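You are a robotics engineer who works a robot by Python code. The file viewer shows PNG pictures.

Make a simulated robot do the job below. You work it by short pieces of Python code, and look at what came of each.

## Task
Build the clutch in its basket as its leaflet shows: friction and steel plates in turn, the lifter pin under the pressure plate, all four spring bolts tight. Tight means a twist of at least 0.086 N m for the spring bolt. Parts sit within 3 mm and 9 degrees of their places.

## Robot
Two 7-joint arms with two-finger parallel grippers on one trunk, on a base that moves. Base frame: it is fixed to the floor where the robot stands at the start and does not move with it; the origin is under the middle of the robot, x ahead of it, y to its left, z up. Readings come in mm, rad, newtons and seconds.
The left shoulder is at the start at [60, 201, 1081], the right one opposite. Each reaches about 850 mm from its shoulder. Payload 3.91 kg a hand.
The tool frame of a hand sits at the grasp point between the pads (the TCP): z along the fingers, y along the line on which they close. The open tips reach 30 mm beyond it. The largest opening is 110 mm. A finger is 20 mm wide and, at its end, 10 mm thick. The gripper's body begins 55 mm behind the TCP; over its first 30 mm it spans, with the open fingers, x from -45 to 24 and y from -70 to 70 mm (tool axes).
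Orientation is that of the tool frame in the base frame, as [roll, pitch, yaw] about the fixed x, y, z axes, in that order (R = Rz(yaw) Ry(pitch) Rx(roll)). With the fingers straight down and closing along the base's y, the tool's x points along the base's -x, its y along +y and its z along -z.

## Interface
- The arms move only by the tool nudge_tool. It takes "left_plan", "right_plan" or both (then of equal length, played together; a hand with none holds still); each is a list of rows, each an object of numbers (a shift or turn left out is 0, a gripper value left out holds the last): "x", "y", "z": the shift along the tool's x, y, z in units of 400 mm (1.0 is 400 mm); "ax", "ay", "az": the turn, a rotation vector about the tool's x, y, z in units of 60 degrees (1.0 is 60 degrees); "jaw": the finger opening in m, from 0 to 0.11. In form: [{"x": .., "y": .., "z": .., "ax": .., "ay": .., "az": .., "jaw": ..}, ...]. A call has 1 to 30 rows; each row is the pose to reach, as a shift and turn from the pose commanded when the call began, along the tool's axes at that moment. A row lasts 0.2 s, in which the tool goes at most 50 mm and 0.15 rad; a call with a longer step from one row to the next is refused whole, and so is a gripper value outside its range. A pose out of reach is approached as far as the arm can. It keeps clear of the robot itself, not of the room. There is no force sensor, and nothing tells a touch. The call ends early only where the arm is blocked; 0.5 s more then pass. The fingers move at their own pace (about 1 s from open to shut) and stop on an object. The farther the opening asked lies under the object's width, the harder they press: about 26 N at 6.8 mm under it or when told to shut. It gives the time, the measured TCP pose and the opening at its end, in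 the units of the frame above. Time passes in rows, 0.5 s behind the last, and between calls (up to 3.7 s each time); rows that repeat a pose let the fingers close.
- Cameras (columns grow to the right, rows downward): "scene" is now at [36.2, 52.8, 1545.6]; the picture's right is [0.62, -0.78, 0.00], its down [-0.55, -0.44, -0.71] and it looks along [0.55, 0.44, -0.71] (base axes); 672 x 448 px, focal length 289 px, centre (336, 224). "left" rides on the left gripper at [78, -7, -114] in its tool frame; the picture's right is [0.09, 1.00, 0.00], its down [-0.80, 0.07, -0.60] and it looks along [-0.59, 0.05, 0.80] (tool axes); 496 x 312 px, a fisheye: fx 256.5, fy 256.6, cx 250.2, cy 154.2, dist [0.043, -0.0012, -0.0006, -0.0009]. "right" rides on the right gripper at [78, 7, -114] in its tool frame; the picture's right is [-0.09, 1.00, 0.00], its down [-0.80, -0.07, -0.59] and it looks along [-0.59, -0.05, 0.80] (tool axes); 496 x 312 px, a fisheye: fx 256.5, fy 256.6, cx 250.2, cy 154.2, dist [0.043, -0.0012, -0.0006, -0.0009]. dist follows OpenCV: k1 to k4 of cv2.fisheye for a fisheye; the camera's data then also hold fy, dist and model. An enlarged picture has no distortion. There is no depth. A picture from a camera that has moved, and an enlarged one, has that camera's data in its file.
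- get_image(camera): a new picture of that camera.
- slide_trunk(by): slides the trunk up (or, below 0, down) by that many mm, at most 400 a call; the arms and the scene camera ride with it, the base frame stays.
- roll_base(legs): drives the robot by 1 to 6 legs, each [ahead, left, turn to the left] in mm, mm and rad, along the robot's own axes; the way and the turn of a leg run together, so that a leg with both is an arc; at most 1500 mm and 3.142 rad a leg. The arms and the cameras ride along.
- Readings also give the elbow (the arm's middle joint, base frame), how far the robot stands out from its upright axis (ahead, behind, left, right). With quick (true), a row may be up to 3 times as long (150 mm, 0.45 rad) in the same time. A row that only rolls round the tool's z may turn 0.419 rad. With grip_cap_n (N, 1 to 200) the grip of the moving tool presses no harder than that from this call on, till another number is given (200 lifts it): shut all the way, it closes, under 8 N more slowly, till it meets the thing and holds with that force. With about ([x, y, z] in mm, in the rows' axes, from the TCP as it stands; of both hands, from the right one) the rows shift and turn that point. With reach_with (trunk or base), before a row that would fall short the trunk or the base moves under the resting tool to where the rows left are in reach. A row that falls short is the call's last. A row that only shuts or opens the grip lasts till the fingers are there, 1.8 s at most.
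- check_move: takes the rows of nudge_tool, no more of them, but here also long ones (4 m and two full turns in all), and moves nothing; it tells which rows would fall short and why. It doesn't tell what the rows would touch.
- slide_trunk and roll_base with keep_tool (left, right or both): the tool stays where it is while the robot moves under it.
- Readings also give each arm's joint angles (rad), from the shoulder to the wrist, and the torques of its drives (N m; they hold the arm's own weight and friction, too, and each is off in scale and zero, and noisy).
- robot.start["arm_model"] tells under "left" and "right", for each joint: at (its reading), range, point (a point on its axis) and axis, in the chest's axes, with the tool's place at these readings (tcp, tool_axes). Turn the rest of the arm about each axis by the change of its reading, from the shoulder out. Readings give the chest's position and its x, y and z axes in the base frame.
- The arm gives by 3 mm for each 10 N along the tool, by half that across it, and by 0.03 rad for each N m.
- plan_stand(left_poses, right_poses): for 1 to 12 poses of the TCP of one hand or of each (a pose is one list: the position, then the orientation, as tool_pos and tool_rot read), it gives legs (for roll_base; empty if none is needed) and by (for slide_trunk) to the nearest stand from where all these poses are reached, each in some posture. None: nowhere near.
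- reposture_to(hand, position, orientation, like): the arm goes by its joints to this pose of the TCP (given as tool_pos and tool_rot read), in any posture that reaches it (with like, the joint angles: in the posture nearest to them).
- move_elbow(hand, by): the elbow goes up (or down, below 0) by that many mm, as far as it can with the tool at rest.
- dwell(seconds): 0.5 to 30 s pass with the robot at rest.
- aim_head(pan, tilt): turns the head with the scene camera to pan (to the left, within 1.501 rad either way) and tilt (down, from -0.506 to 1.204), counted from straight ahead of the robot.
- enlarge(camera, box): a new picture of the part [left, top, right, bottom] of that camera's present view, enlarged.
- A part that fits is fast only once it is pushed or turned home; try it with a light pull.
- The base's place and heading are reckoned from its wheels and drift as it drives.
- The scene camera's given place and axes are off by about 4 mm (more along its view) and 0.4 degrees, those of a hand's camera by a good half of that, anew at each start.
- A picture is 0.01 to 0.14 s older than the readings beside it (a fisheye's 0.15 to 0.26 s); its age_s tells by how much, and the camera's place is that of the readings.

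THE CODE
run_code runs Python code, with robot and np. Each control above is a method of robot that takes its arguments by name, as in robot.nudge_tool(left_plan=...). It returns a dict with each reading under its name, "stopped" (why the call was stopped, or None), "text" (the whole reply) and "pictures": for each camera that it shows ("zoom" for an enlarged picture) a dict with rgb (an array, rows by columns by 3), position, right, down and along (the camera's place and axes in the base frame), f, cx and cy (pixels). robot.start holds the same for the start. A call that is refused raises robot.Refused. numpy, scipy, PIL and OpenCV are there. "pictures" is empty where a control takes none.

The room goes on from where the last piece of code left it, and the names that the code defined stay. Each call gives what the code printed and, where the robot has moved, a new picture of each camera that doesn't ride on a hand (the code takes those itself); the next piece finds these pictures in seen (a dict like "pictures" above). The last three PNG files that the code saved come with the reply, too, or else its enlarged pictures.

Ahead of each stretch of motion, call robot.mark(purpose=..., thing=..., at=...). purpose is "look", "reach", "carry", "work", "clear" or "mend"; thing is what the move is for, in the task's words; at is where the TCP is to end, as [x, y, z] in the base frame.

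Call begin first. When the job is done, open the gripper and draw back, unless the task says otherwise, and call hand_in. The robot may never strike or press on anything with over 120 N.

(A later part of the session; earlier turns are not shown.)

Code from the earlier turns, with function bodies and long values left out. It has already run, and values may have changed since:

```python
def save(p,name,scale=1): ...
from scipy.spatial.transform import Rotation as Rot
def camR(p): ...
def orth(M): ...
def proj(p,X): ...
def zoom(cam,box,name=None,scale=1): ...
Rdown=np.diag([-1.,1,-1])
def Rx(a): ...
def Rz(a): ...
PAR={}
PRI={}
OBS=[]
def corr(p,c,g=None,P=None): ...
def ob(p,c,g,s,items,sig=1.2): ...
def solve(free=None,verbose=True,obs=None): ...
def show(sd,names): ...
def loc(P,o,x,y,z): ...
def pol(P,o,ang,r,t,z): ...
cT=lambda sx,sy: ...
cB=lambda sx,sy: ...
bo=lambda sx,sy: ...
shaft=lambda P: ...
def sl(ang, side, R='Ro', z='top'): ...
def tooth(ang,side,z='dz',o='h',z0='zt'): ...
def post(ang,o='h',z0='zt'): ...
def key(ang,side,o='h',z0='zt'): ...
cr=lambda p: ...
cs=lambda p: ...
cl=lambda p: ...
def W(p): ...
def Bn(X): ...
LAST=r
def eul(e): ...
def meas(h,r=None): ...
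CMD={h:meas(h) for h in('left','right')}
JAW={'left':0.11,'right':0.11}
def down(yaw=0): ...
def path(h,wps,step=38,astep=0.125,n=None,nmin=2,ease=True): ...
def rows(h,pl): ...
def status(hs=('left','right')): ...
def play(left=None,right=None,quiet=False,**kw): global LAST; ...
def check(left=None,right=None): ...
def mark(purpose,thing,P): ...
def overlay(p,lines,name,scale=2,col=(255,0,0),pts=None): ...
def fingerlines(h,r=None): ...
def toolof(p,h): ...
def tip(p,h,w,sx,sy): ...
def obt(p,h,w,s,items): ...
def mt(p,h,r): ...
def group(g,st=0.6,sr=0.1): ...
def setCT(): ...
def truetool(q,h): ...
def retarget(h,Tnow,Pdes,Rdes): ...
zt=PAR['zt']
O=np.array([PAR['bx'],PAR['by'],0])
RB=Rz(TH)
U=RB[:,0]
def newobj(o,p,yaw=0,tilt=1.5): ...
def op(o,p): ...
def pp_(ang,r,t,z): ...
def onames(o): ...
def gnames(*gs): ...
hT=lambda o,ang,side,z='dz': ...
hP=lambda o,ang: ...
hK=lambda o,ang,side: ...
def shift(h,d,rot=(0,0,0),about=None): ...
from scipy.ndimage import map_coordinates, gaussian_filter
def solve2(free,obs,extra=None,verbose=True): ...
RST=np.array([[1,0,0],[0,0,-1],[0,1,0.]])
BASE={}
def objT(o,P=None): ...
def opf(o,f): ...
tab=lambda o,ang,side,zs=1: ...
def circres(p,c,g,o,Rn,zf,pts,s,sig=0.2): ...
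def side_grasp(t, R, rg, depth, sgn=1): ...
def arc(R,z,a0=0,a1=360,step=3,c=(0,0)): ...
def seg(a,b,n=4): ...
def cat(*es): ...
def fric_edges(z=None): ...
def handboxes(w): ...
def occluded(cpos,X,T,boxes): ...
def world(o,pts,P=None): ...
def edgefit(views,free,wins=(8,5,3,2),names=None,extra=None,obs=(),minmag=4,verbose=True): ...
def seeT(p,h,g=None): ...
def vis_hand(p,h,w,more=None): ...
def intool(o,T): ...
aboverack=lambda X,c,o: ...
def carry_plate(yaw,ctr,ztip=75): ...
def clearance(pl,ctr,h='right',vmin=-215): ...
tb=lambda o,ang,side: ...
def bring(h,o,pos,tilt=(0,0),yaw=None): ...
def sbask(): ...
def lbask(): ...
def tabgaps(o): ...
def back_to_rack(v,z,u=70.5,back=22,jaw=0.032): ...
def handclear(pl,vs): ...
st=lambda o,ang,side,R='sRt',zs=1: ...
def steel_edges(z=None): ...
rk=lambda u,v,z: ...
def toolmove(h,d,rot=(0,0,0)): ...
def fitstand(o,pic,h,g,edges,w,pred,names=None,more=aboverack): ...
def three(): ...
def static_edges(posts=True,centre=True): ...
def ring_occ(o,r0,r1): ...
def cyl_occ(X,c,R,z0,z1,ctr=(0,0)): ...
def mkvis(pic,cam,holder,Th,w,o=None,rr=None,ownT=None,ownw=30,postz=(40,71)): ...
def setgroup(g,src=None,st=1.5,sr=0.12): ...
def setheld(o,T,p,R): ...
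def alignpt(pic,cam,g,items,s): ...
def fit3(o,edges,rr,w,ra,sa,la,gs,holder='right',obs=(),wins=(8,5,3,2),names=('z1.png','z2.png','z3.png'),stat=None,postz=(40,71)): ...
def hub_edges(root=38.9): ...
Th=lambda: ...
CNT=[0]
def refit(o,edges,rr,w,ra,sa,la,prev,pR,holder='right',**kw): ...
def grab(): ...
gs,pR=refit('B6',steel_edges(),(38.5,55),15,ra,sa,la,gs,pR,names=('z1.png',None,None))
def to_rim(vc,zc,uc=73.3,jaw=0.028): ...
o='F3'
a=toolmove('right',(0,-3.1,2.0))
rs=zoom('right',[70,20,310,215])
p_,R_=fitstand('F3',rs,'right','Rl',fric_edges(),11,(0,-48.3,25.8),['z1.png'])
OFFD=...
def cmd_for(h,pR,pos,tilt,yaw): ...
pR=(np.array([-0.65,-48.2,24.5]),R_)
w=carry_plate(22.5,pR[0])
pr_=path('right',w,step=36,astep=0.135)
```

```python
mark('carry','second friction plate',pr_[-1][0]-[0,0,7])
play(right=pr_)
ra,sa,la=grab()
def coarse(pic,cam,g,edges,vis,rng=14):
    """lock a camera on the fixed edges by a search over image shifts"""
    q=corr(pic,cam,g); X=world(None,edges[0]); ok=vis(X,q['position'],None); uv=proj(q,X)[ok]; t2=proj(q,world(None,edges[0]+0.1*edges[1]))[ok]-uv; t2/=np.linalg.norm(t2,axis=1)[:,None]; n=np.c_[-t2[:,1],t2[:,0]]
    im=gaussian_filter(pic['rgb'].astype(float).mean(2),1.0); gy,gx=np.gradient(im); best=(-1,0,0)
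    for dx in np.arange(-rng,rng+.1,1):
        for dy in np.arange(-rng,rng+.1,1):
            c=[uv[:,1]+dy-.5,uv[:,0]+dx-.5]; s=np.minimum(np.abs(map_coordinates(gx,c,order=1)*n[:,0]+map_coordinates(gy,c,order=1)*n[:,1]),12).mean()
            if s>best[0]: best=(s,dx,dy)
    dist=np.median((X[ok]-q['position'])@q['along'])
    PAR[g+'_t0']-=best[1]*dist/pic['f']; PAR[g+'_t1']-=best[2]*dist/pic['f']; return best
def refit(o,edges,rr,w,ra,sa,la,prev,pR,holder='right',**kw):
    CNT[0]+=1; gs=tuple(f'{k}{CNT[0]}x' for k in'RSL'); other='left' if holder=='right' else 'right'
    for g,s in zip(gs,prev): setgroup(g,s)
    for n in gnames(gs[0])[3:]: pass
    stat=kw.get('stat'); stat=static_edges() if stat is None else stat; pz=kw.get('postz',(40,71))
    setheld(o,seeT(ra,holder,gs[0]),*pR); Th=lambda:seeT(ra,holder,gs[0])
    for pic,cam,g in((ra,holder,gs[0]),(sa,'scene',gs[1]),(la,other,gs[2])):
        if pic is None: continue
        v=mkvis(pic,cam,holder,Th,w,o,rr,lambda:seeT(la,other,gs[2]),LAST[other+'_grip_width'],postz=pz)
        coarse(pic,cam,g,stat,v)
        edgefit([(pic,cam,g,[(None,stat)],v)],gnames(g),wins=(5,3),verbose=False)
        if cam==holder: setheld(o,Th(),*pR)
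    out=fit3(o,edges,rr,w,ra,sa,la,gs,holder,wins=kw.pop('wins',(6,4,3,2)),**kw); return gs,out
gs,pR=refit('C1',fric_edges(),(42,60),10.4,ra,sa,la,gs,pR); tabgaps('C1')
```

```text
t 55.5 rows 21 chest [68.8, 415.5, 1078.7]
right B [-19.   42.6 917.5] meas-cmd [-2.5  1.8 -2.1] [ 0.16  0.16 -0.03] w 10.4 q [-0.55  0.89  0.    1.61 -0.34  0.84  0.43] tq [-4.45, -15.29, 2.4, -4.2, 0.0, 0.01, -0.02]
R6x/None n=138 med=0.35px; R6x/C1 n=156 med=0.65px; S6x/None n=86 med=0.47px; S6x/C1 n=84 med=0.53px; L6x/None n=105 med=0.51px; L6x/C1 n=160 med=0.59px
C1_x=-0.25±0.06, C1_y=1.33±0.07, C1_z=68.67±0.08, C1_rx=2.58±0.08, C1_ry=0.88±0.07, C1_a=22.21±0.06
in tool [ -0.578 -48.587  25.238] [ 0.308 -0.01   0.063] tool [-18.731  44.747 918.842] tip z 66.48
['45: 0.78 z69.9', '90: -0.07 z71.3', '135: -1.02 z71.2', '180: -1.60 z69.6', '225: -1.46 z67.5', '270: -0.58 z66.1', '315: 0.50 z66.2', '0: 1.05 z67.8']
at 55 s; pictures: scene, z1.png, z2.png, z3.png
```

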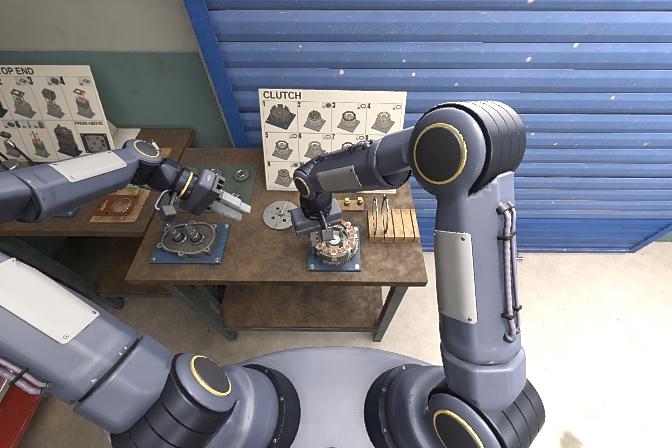

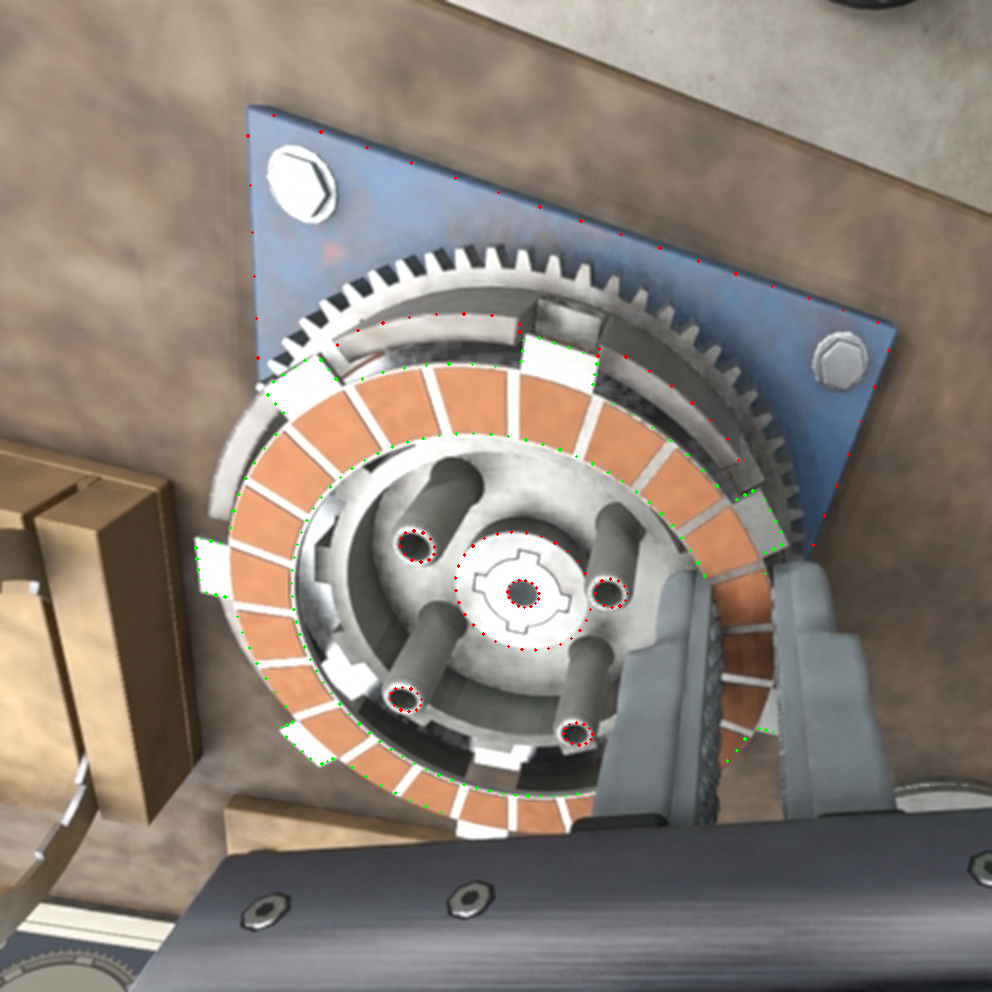

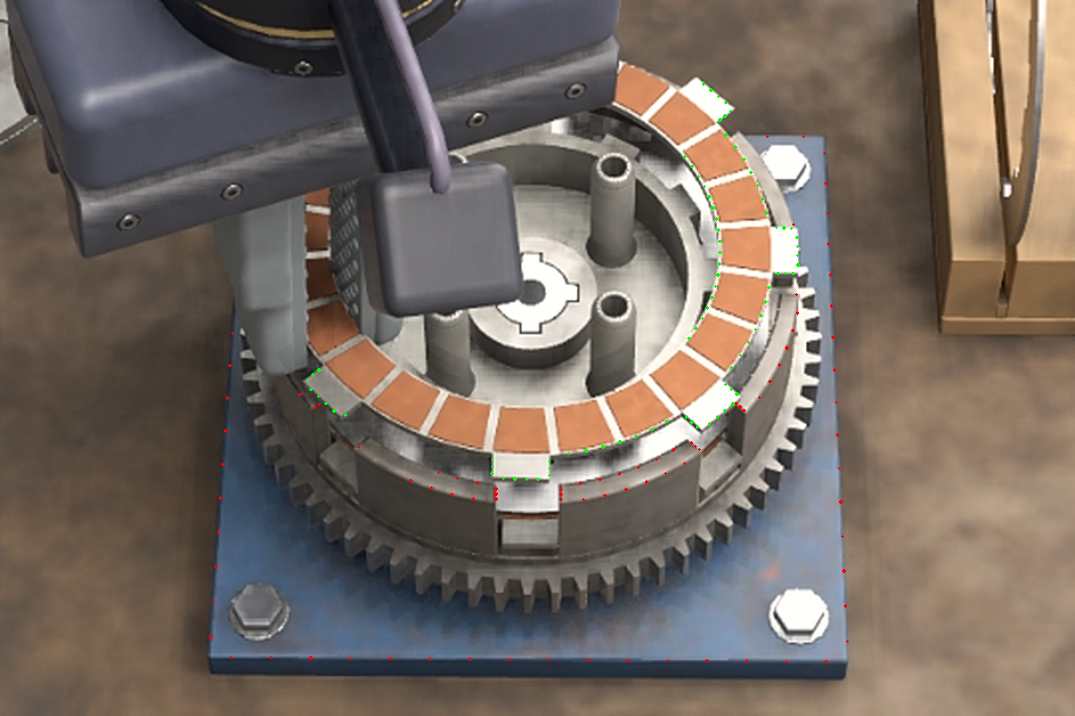

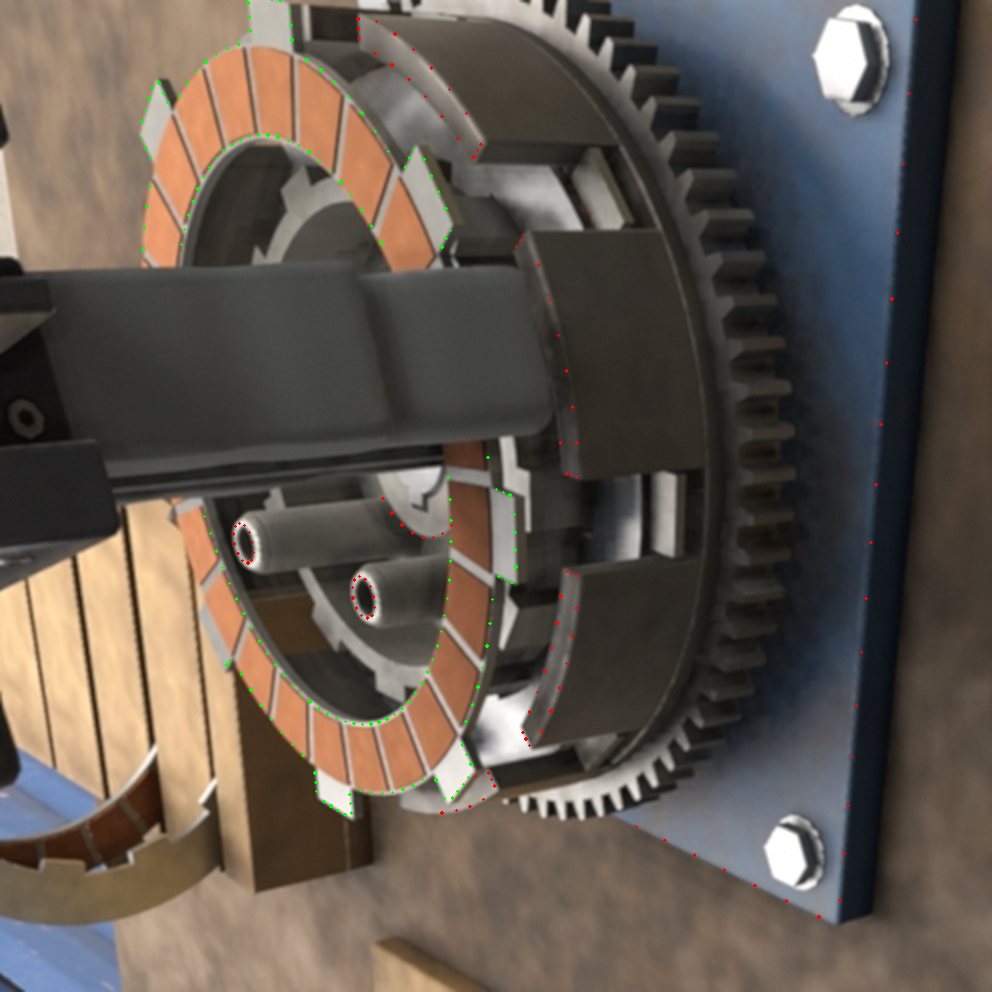

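```python
b=bring('right','C1',(0.35,0,63.6),(2.58,0.88),22.6)
play(right=[(*b,JAW['right'])])
ra,sa,la=grab(); gs,pR=refit('C2',fric_edges(),(42,60),10.4,ra,sa,la,gs,pR,names=('z1.png',None,None)); tabgaps('C2')
```

```text
t 56.0 rows 1 chest [68.9, 415.5, 1078.7]
right B [-16.9  39.4 913.8] meas-cmd [-0.8  0.1 -0.7] [ 0.03  0.19 -0.43] w 10.4 q [-0.54  0.9  -0.    1.62 -0.34  0.83  0.42] tq [-4.67, -14.93, 2.31, -4.04, -0.02, -0.07, 0.01]
R7x/None n=133 med=0.32px; R7x/C2 n=152 med=0.54px; S7x/None n=74 med=0.28px; S7x/C2 n=83 med=0.49px; L7x/None n=106 med=0.47px; L7x/C2 n=159 med=0.51px
C2_x=0.53±0.05, C2_y=-0.92±0.06, C2_z=65.19±0.08, C2_rx=2.68±0.08, C2_ry=0.82±0.07, C2_a=22.31±0.06
in tool [ -0.719 -48.34   25.38 ] [ 0.113 -0.093 -0.112] tool [-17.961  42.289 915.387] tip z 63.03
['45: -1.25 z66.5', '90: -0.75 z67.9', '135: 0.12 z67.7', '180: 0.76 z66.0', '225: 0.80 z63.9', '270: 0.31 z62.5', '315: -0.43 z62.7', '0: -1.08 z64.4']
at 56 s; pictures: scene, z1.png
```

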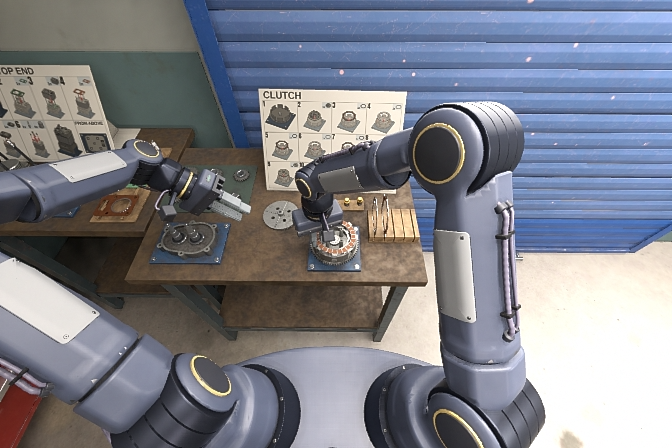

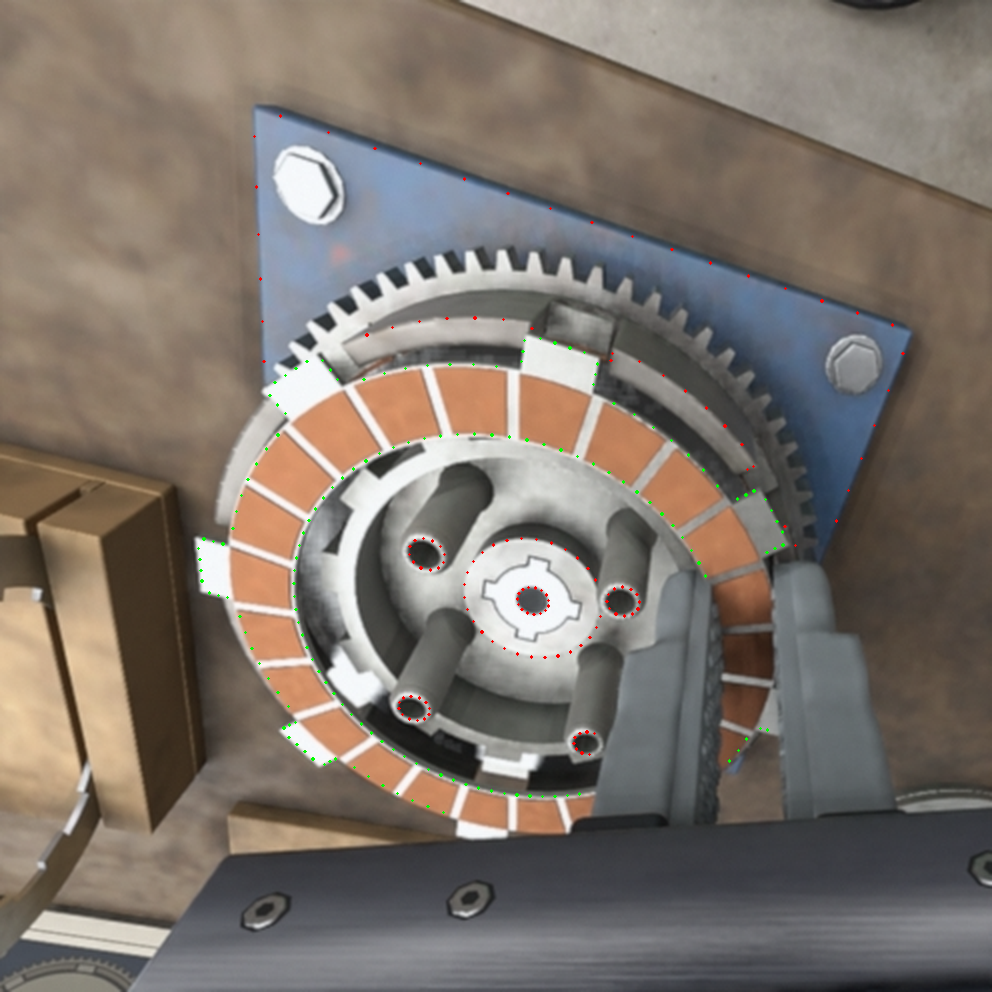

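```python
b=bring('right','C2',(0.15,-0.15,62.6),(2.68,0.82),22.55)
play(right=[(*b,JAW['right'])])
ra,sa,la=grab(); gs,pR=refit('C3',fric_edges(),(42,60),10.4,ra,sa,la,gs,pR,names=('z1.png',None,None)); tabgaps('C3')
```

```text
t 56.5 rows 1 chest [68.8, 415.6, 1078.7]
right B [-17.9  40.  911.2] meas-cmd [-1.2 -0.  -0.8] [-0.01  0.26 -0.21] w 10.4 q [-0.54  0.91 -0.    1.61 -0.34  0.83  0.42] tq [-4.45, -15.09, 2.36, -4.05, -0.01, -0.09, 0.0]
R8x/None n=134 med=0.34px; R8x/C3 n=152 med=0.55px; S8x/None n=69 med=0.26px; S8x/C3 n=85 med=0.42px; L8x/None n=97 med=0.54px; L8x/C3 n=156 med=0.56px
C3_x=0.86±0.06, C3_y=-0.70±0.06, C3_z=63.28±0.08, C3_rx=2.65±0.08, C3_ry=1.01±0.07, C3_a=22.66±0.06
in tool [ -0.724 -48.117  25.152] [-0.028  0.005 -0.13 ] tool [-17.79   42.269 913.15 ] tip z 60.79
['45: -0.96 z64.5', '90: -0.73 z66.0', '135: 0.07 z65.9', '180: 0.89 z64.3', '225: 1.23 z62.1', '270: 0.98 z60.6', '315: 0.29 z60.7', '0: -0.51 z62.3']
at 57 s; pictures: scene, z1.png
```

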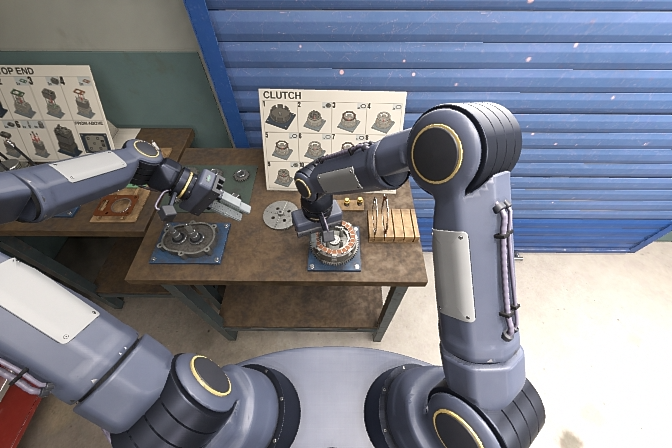

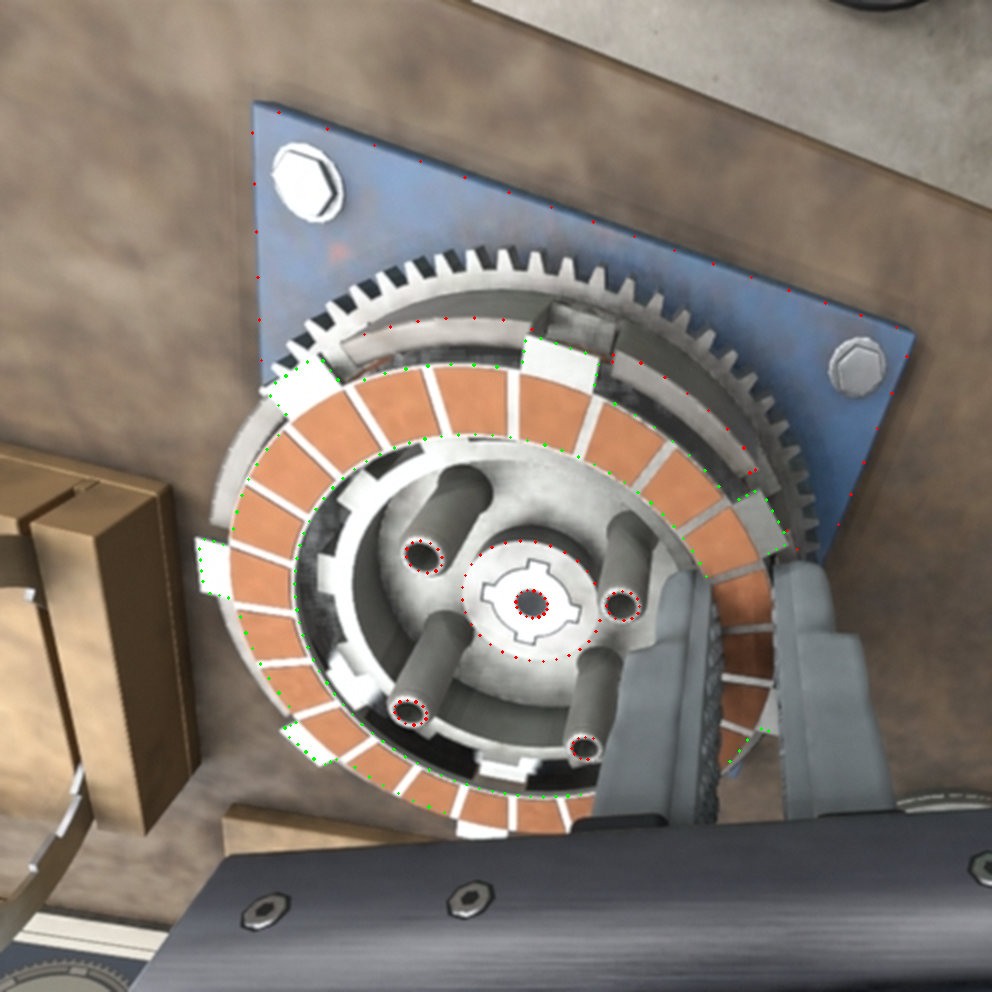

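```python
play(right=[(*shift('right',(-0.75,0.65,0)),JAW['right'])])
ra,sa,la=grab(); gs,pR=refit('C4',fric_edges(),(42,60),10.4,ra,sa,la,gs,pR,names=('z1.png',None,None)); tabgaps('C4')
```

```text
t 57.1 rows 1 chest [68.8, 415.5, 1078.7]
right B [-18.2  40.8 912.1] meas-cmd [-0.7  0.1  0.1] [ 0.04  0.15 -0.21] w 10.4 q [-0.54  0.9  -0.    1.62 -0.34  0.83  0.42] tq [-4.72, -15.76, 2.39, -3.88, 0.03, 0.03, 0.01]
R9x/None n=126 med=0.35px; R9x/C4 n=155 med=0.68px; S9x/None n=77 med=0.28px; S9x/C4 n=82 med=0.35px; L9x/None n=94 med=0.55px; L9x/C4 n=148 med=0.62px
C4_x=-0.27±0.06, C4_y=-0.49±0.06, C4_z=62.42±0.10, C4_rx=2.54±0.09, C4_ry=1.25±0.07, C4_a=22.67±0.06
in tool [ -0.588 -48.11   24.8  ] [-0.051  0.216  0.01 ] tool [-18.892  42.514 911.917] tip z 59.55
['45: -0.00 z63.3', '90: 0.42 z65.0', '135: 0.73 z65.1', '180: 0.68 z63.7', '225: 0.30 z61.5', '270: -0.13 z59.8', '315: -0.35 z59.7', '0: -0.29 z61.2']
at 57 s; pictures: scene, z1.png
```

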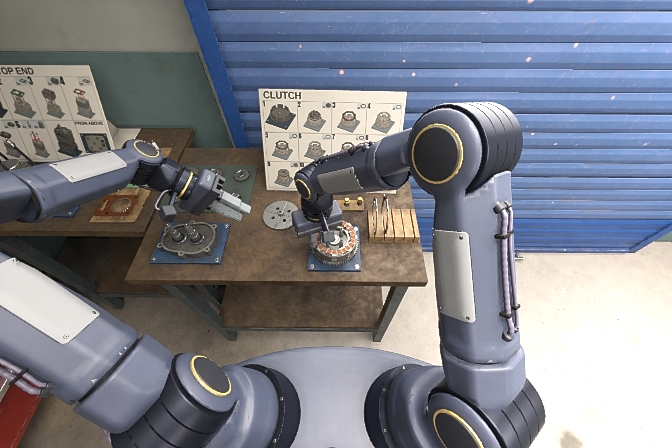

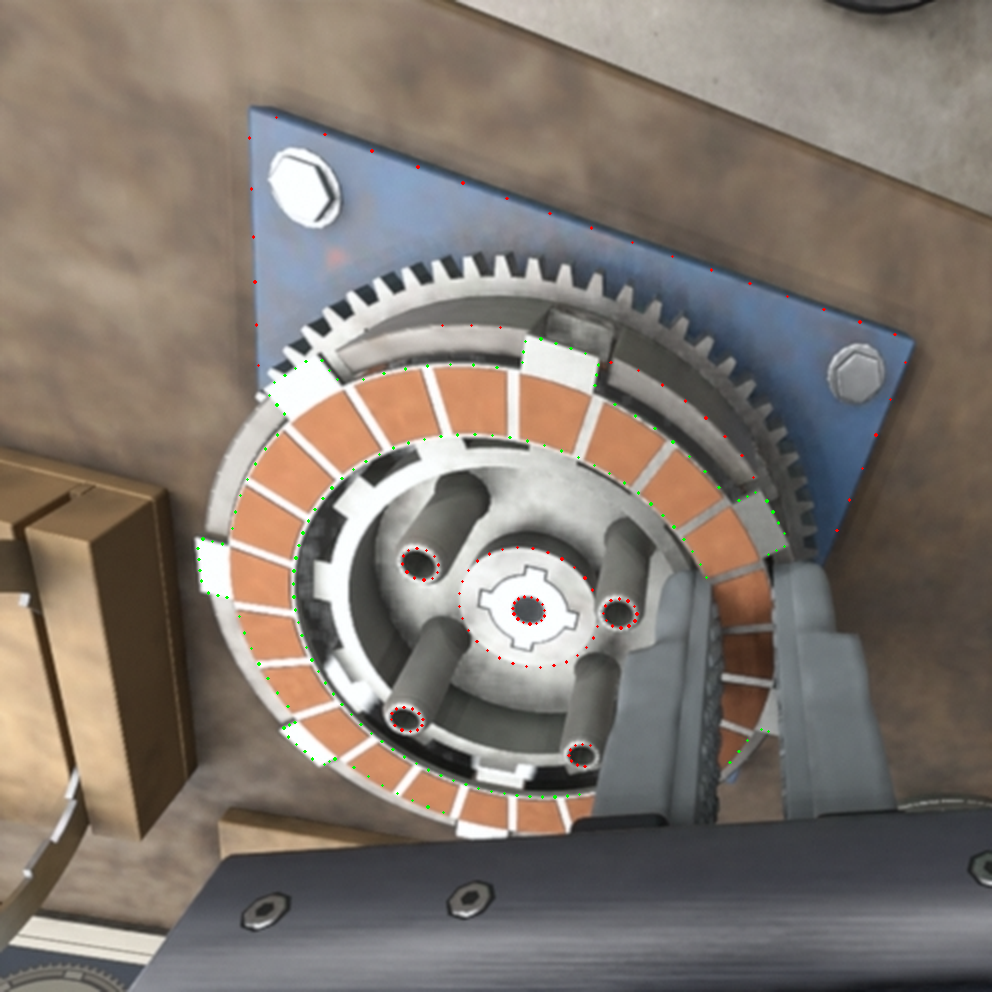

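```python
mark('clear','second friction plate',CMD['right'][0])
play(right=[(*CMD['right'],0.0165)])
ra,sa,la=three()
```

```text
t 57.9 rows 1 chest [68.8, 415.5, 1078.7]
right B [-18.3  40.5 912.5] meas-cmd [-0.8 -0.1  0.5] [-0.01  0.26 -0.21] w 16.8 q [-0.54  0.9  -0.    1.62 -0.34  0.83  0.42] tq [-4.62, -15.43, 2.3, -4.16, -0.03, 0.02, 0.01]
at 58 s; pictures: scene, z1.png, z2.png, z3.png
```

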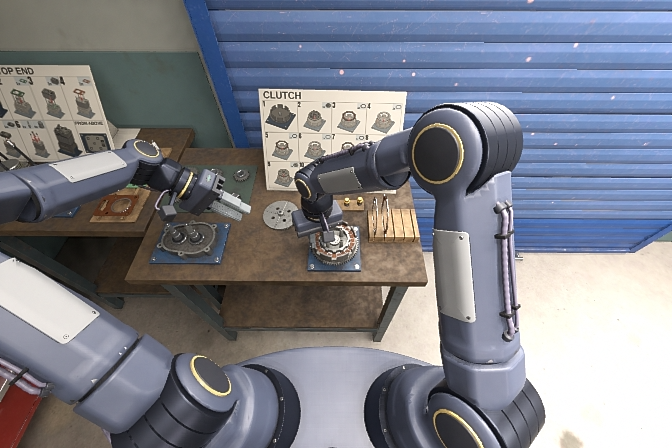

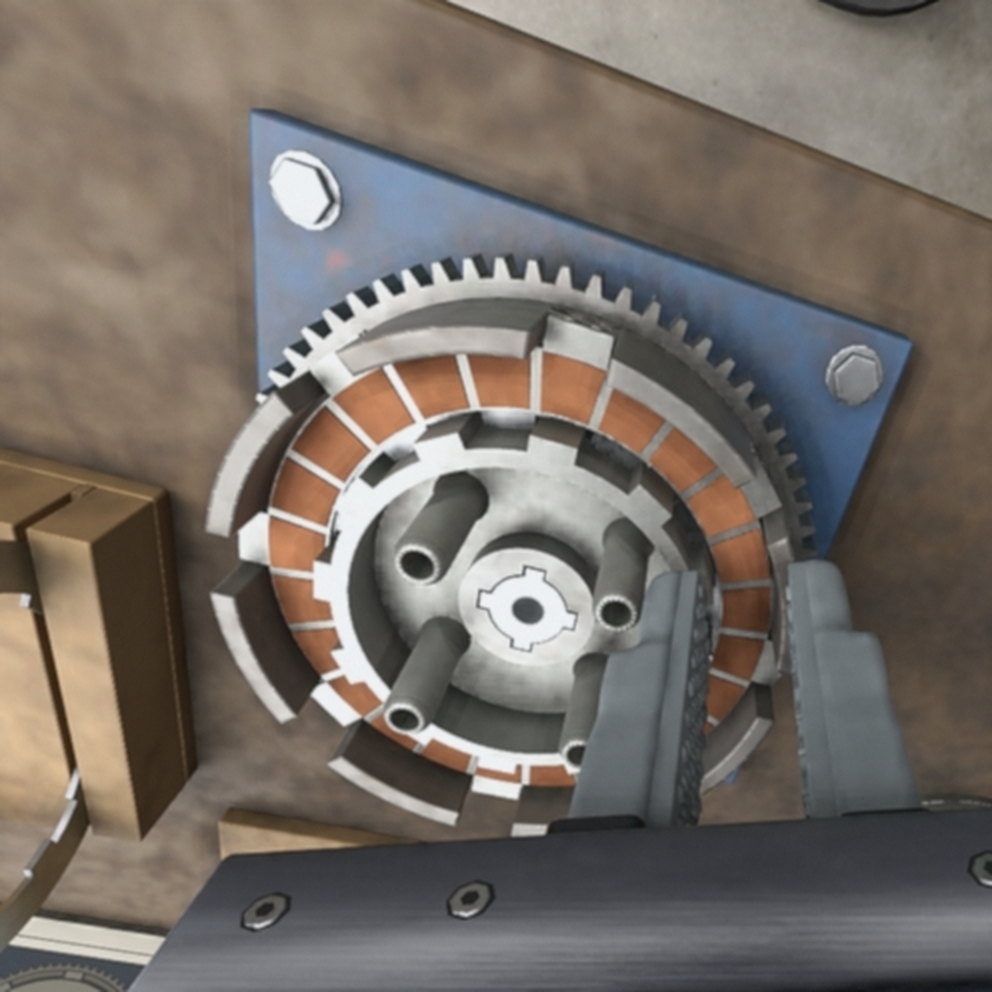

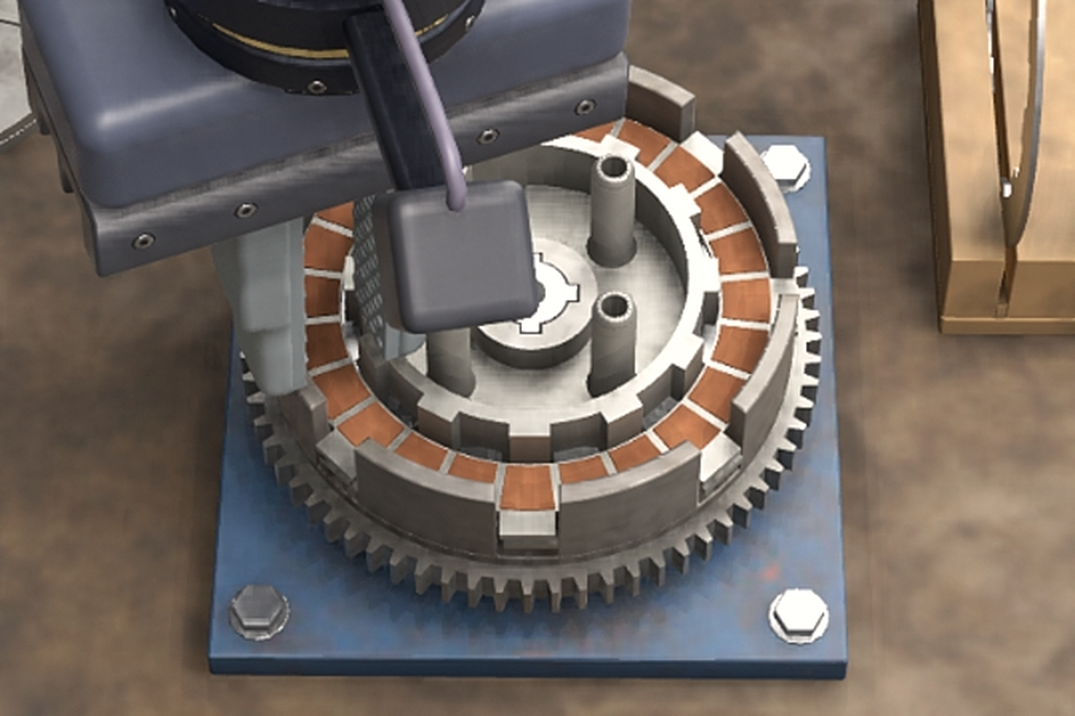

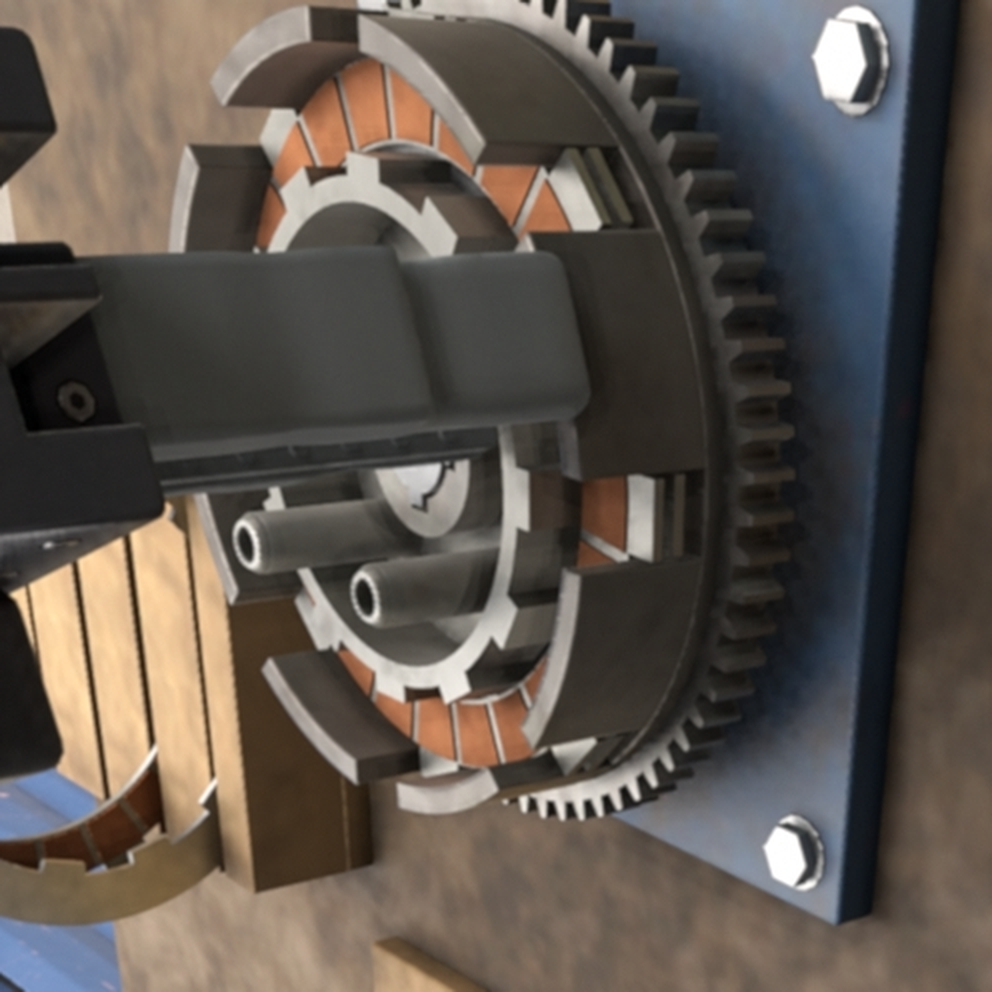

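```python
RL=RB@Rz(-13)@Rx(-86)@Rdown
G=W((69.6,-111.2,zt+60.3+46.6)); PL=G-25*RL[:,2]; print(Bn(PL))
pre=PL-20*RL[:,2]
wl=[(W((75,90,1010)),RB@Rz(-8)@Rx(-68)@Rdown,0.03),(pre-22*RL[:,2]+[0,0,42],RL,0.03)]
P0,R0=CMD['right']; b=Bn(P0)
wr=[(P0+[0,0,30],R0,JAW['right']),(W((b[0]+14,b[1]-45,995)),down(10),0.022),(W((20,-150,1015)),RB@Rx(25)@Rdown,0.028),(W((25,-262,1000)),RB@Rx(48)@Rdown)]
pr_=path('right',wr,step=40,astep=0.135); pl0=path('left',wl,step=36)
pl_=[(*CMD['left'],JAW['left'])]*4+pl0
def handpts(w=30):
    return np.array([(x,y,z) for x in(-10,10) for y in(-w/2-10,0,w/2+10) for z in(-50,-25,0,15,30)]+[(x,y,z) for x in(-45,-10,24) for y in(-70,-35,0,35,70) for z in(-55,-70,-85,-105,-125)]+[(x,y,z) for x in(55,105) for y in(-30,30) for z in(-95,-145)]+[(50*np.cos(a),50*np.sin(a),z) for a in np.arange(0,6.28,.78) for z in(-140,-180,-220,-255)])
def mutual(pl,pr):
    N=max(len(pl),len(pr)); out=[]
    for i in range(N):
        a=pl[min(i,len(pl)-1)]; b=pr[min(i,len(pr)-1)]
        A=a[0]+handpts()@a[1].T; B=b[0]+handpts()@b[1].T; out.append(round(np.linalg.norm(A[:,None]-B[None],axis=2).min()))
    return out
print(len(pl_),len(pr_),mutual(pl_,pr_),handclear(pr_,(-111,-139)),handclear(pl_,(-111,-139)))
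check(left=pl0+[(pre,RL,0.03),(PL,RL,0.03)],right=pr_)
def bodyclear(P,R):
    pts=np.array([(x,y,z) for x in np.linspace(-45,24,8) for y in np.linspace(-70,70,29) for z in np.linspace(-55,-130,16)]); X=(P+pts@R.T-O)@RB
    dw=np.hypot(np.maximum(np.hypot(X[:,0],X[:,1])-59.8,0),np.maximum(X[:,2]-zt-59.4,0)).min()
    db=min(np.hypot(np.maximum(np.hypot(X[:,0]-u,X[:,1]-v)-9,0),np.maximum(X[:,2]-zt-33.5,0)).min() for u,v in((158,-76),(155,-36),(146,1),(150,43),(152,79)))
    return round(dw,1),round(db,1),round(X[:,2].min()-zt,1)
print(bodyclear(PL,RL),bodyclear(pre,RL))
```

```text
[ 75.21  -86.9   931.044]
15 12 [76, 80, 112, 150, 182, 205, 222, 229, 233, 238, 234, 216, 186, 163, 152] [97, 109, 109, 84, 60, 41, 39, 46, 59, 76, 92, 101] [312, 312, 312, 312, 302, 281, 254, 226, 200, 175, 145, 111, 75, 48, 35]
left 13 every row is in reach
right 12 every row is in reach
(np.float64(9.0), np.float64(11.6), np.float64(42.7)) (np.float64(9.9), np.float64(11.6), np.float64(44.0))
at 58 s; pictures: scene
```

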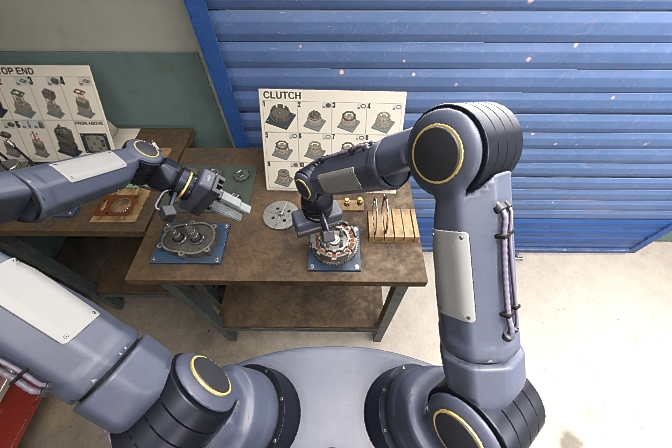

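```python
mark('reach','second steel plate',PL)
play(pl_,pr_)
ls=zoom('left',[190,10,430,215],'z1.png',2)
ss=zoom('scene',[270,170,410,275],'z2.png',1.6)
Rw=robot.get_image(camera='right')['pictures']['right']; save(Rw,'z3.png',2)
```

```text
t 62.0 rows 15 chest [70.4, 414.7, 1080.4]
left B [ 82.7 -46.9 977. ] meas-cmd [-2.  -0.8  1. ] [0.09 0.04 0.11] w 30.6 q [ 0.38  1.36  0.82  1.2   0.34  1.1  -0.38] tq [-7.94, -14.22, 8.14, -0.64, 0.63, 0.66, -0.05]
right B [  22.9 -262.2  997. ] meas-cmd [-2.1 -0.2 -3. ] [ 0.28  0.23 -0.17] w 27.8 q [ 0.5   0.58  0.12  1.52  0.41  1.25 -0.55] tq [-4.48, -15.08, 3.34, -3.97, 0.79, 0.47, 0.02]
at 62 s; pictures: scene, z1.png, z2.png, z3.png
```

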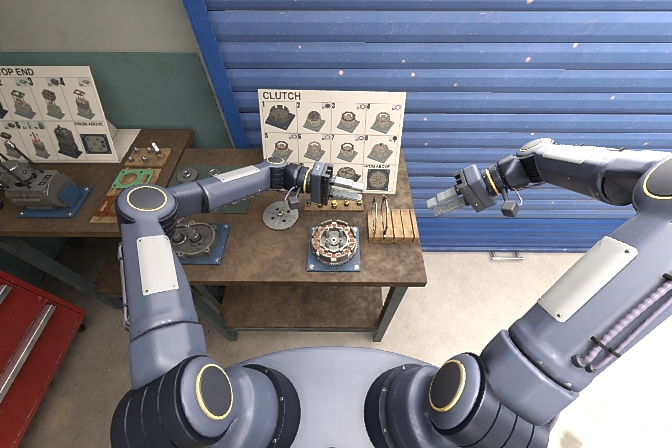

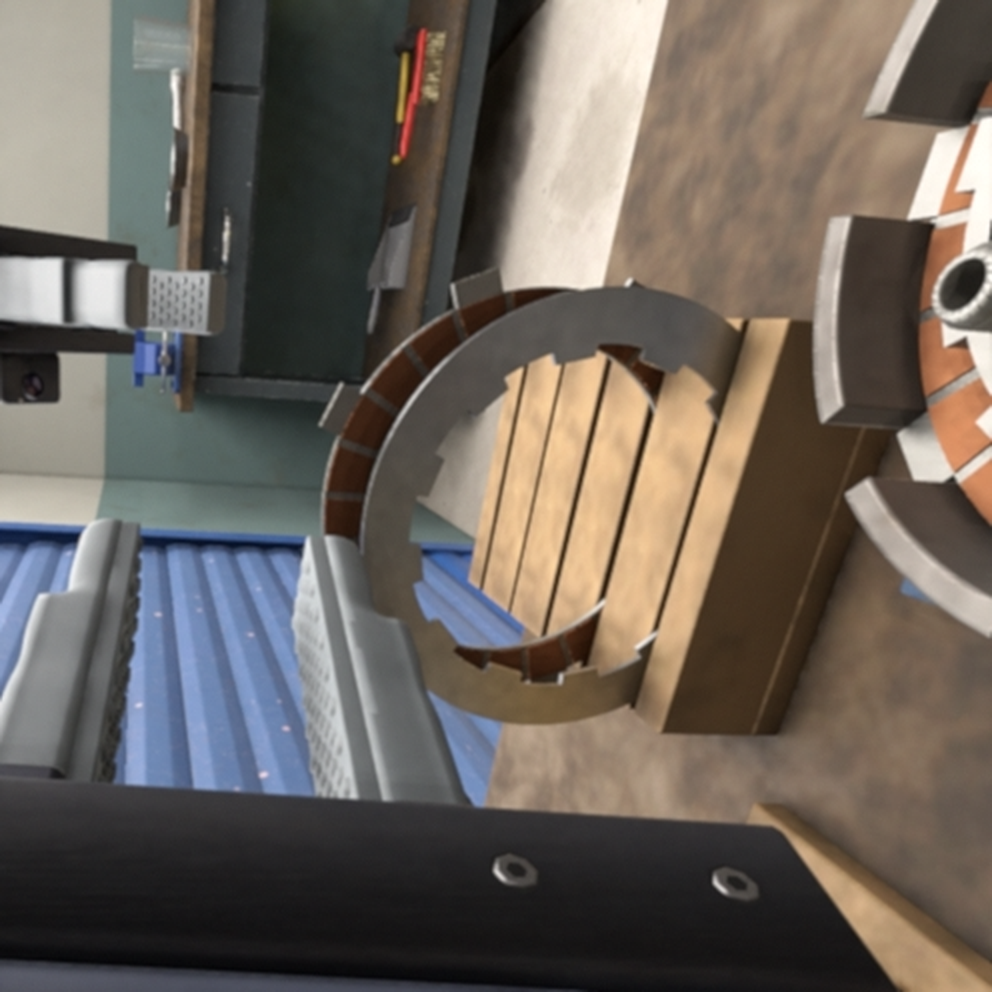

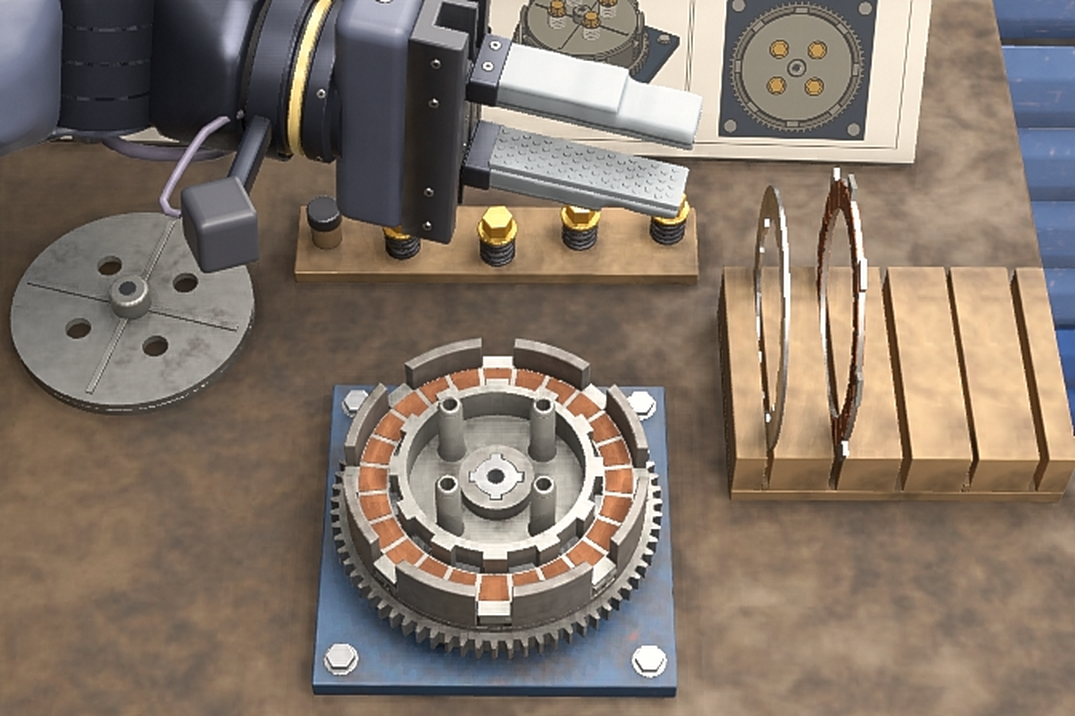

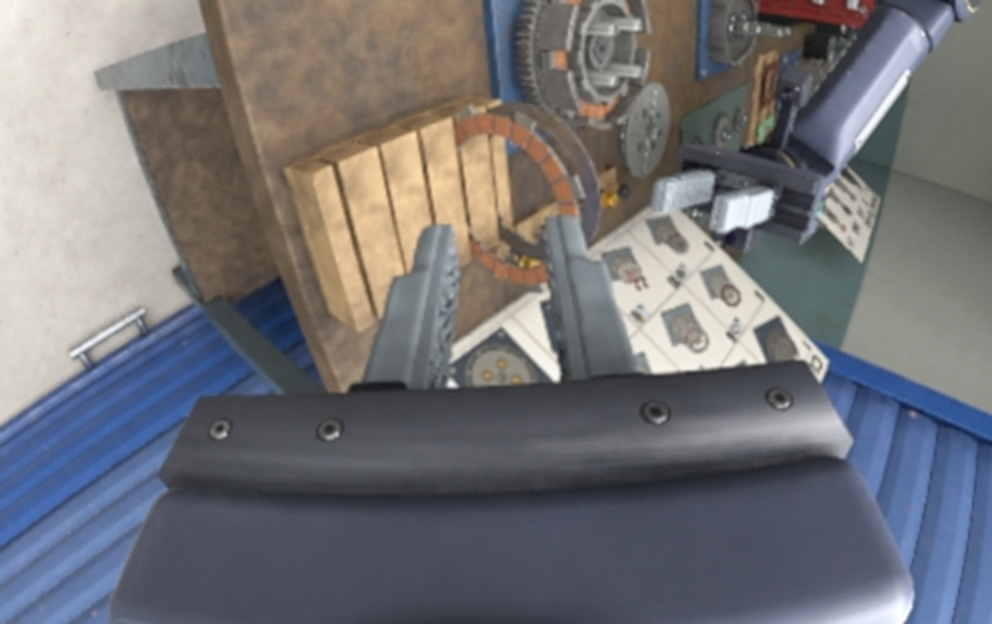

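```python
o='S1p'; n0=len(OBS); group('Lm',2,0.15); PAR['S1p_z']=60.3; PRI['S1p_z']=(60.3,1)
ob(ls,'left','Lm',2,[(st(o,165,1,zs=-1),(597,358)),(st(o,165,-1,zs=-1),(557,366)),(st(o,105,1,zs=-1),(441,458)),(st(o,105,-1,zs=-1),(429,498)),(st(o,75,1,zs=-1),(421,546)),(st(o,75,-1,zs=-1),(423,581)),(rk(1,1,1),(662,733)),(rk(1,1,0),(778,736)),
  (sl(270,1,'Ri'),(851,217)),(sl(270,1),(829,218)),(sl(270,-1,'Ri'),(886,118)),(sl(270,-1),(863,117)),(sl(315,-1,'Ri'),(841,409)),(sl(315,-1),(821,424)),(sl(315,1,'Ri'),(867,477)),(sl(315,1),(845,494))],sig=2)
solve2(gnames('Lm')+onames(o),OBS[n0:])
edgefit([(ls,'left','Lm',[(o,steel_edges(-0.8))],vis_hand(ls,'left',30,aboverack))],gnames('Lm')+onames(o),wins=(4,3,2),names=['z1.png'],obs=OBS[n0:])
Tn=seeT(ls,'left','Lm'); print('true',Bn(Tn[0]),'cmd',Bn(CMD['left'][0]),np.degrees(RB.T@Rot.from_matrix(Tn[1]@CMD['left'][1].T).as_rotvec()))
```

```text
rms 0.87 max 2.6 at 21
Lm_t0=-1.64±0.55, Lm_t1=-1.48±0.50, Lm_t2=-2.99±0.54, Lm_r0=-0.02±0.12, Lm_r1=0.12±0.14, Lm_r2=-0.03±0.13, S1p_x=69.64±0.43, S1p_y=-111.24±0.66, S1p_z=61.01±0.62, S1p_rx=0.39±2.21, S1p_ry=-0.53±1.76, S1p_a=-0.02±0.87
Lm/S1p n=155 med=0.46px
S1p_x=69.53±0.18, S1p_y=-111.37±0.47, S1p_z=61.09±0.46, S1p_rx=0.90±0.42, S1p_ry=0.41±0.24, S1p_a=-0.09±0.19
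true [ 80.757 -42.688 977.858] cmd [ 84.635 -46.076 975.974] [0.068 0.015 0.058]
at 62 s; pictures: z1.png
```

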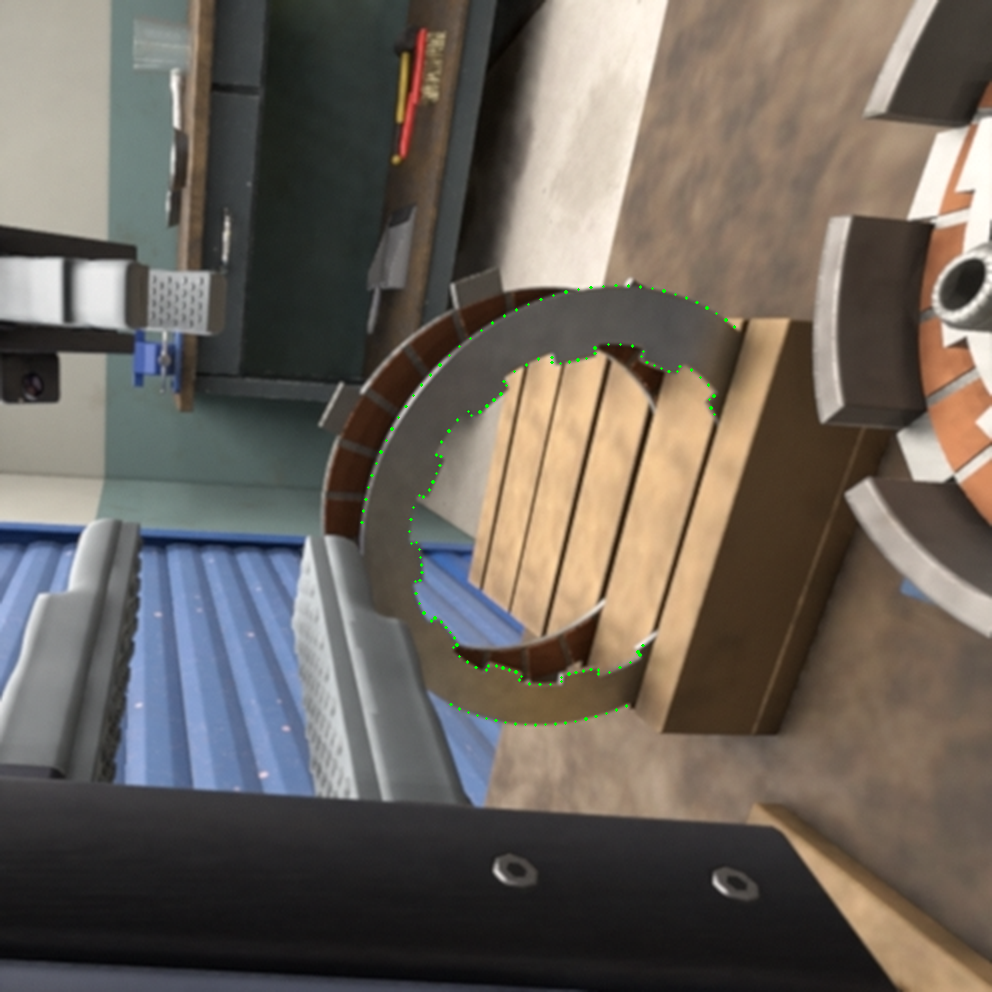

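```python
t,R=objT('S1p'); G=t+R[:,1]*46.8; PL=G-25*RL[:,2]
Pg,Rg=retarget('left',Tn,PL,RL); z_=RL[:,2]
pl_=path('left',[(Pg-24*z_+[0,0,12]+1.0*U,Rg,0.028),(Pg-14*z_+[0,0,1]+0.5*U,Rg),(Pg,Rg,0.026)],step=20)
print([Bn(p[0]).round() for p in pl_])
play(left=pl_)
ls=zoom('left',[190,10,430,215]); ss=zoom('scene',[300,170,400,260],'z2.png',1.6)
group('Ln',2,0.1)
T0=seeT(ls,'left'); dc=orth(camR(ls))@(PL-T0[0])
for i in range(3): PAR[f'Ln_t{i}']=dc[i]; PRI[f'Ln_t{i}']=(dc[i],2)
edgefit([(ls,'left','Ln',[('S1p',steel_edges(-0.8))],vis_hand(ls,'left',26,aboverack))],gnames('Ln'),wins=(8,5,3,2),names=['z1.png'])
Tn=seeT(ls,'left','Ln'); print('true',Bn(Tn[0]),'want',Bn(PL),'G in tool',Tn[1].T@(G-Tn[0]),bodyclear(*Tn))
```

```text
[array([ 85., -49., 971.]), array([ 87., -56., 961.]), array([ 86., -65., 947.]), array([ 83., -75., 934.]), array([ 81., -85., 931.]), array([ 79., -91., 930.])]
t 64.0 rows 6 chest [70.4, 414.5, 1080.4]
left B [ 79.2 -91.5 930.1] meas-cmd [ 0.1 -0.3 -0. ] [-0.21 -0.04 -0.12] w 30.6 q [ 0.32  1.5   0.8   1.13  0.33  1.05 -0.44] tq [-7.61, -13.77, 7.82, -0.37, 0.57, 0.78, -0.04]
Ln/S1p n=128 med=0.34px

true [ 77.306 -88.358 930.976] want [ 75.217 -87.799 932.032] G in tool [ 2.091 -0.911 24.863] (np.float64(11.8), np.float64(11.1), np.float64(42.2))
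at 64 s; pictures: scene, z2.png, z1.png
```

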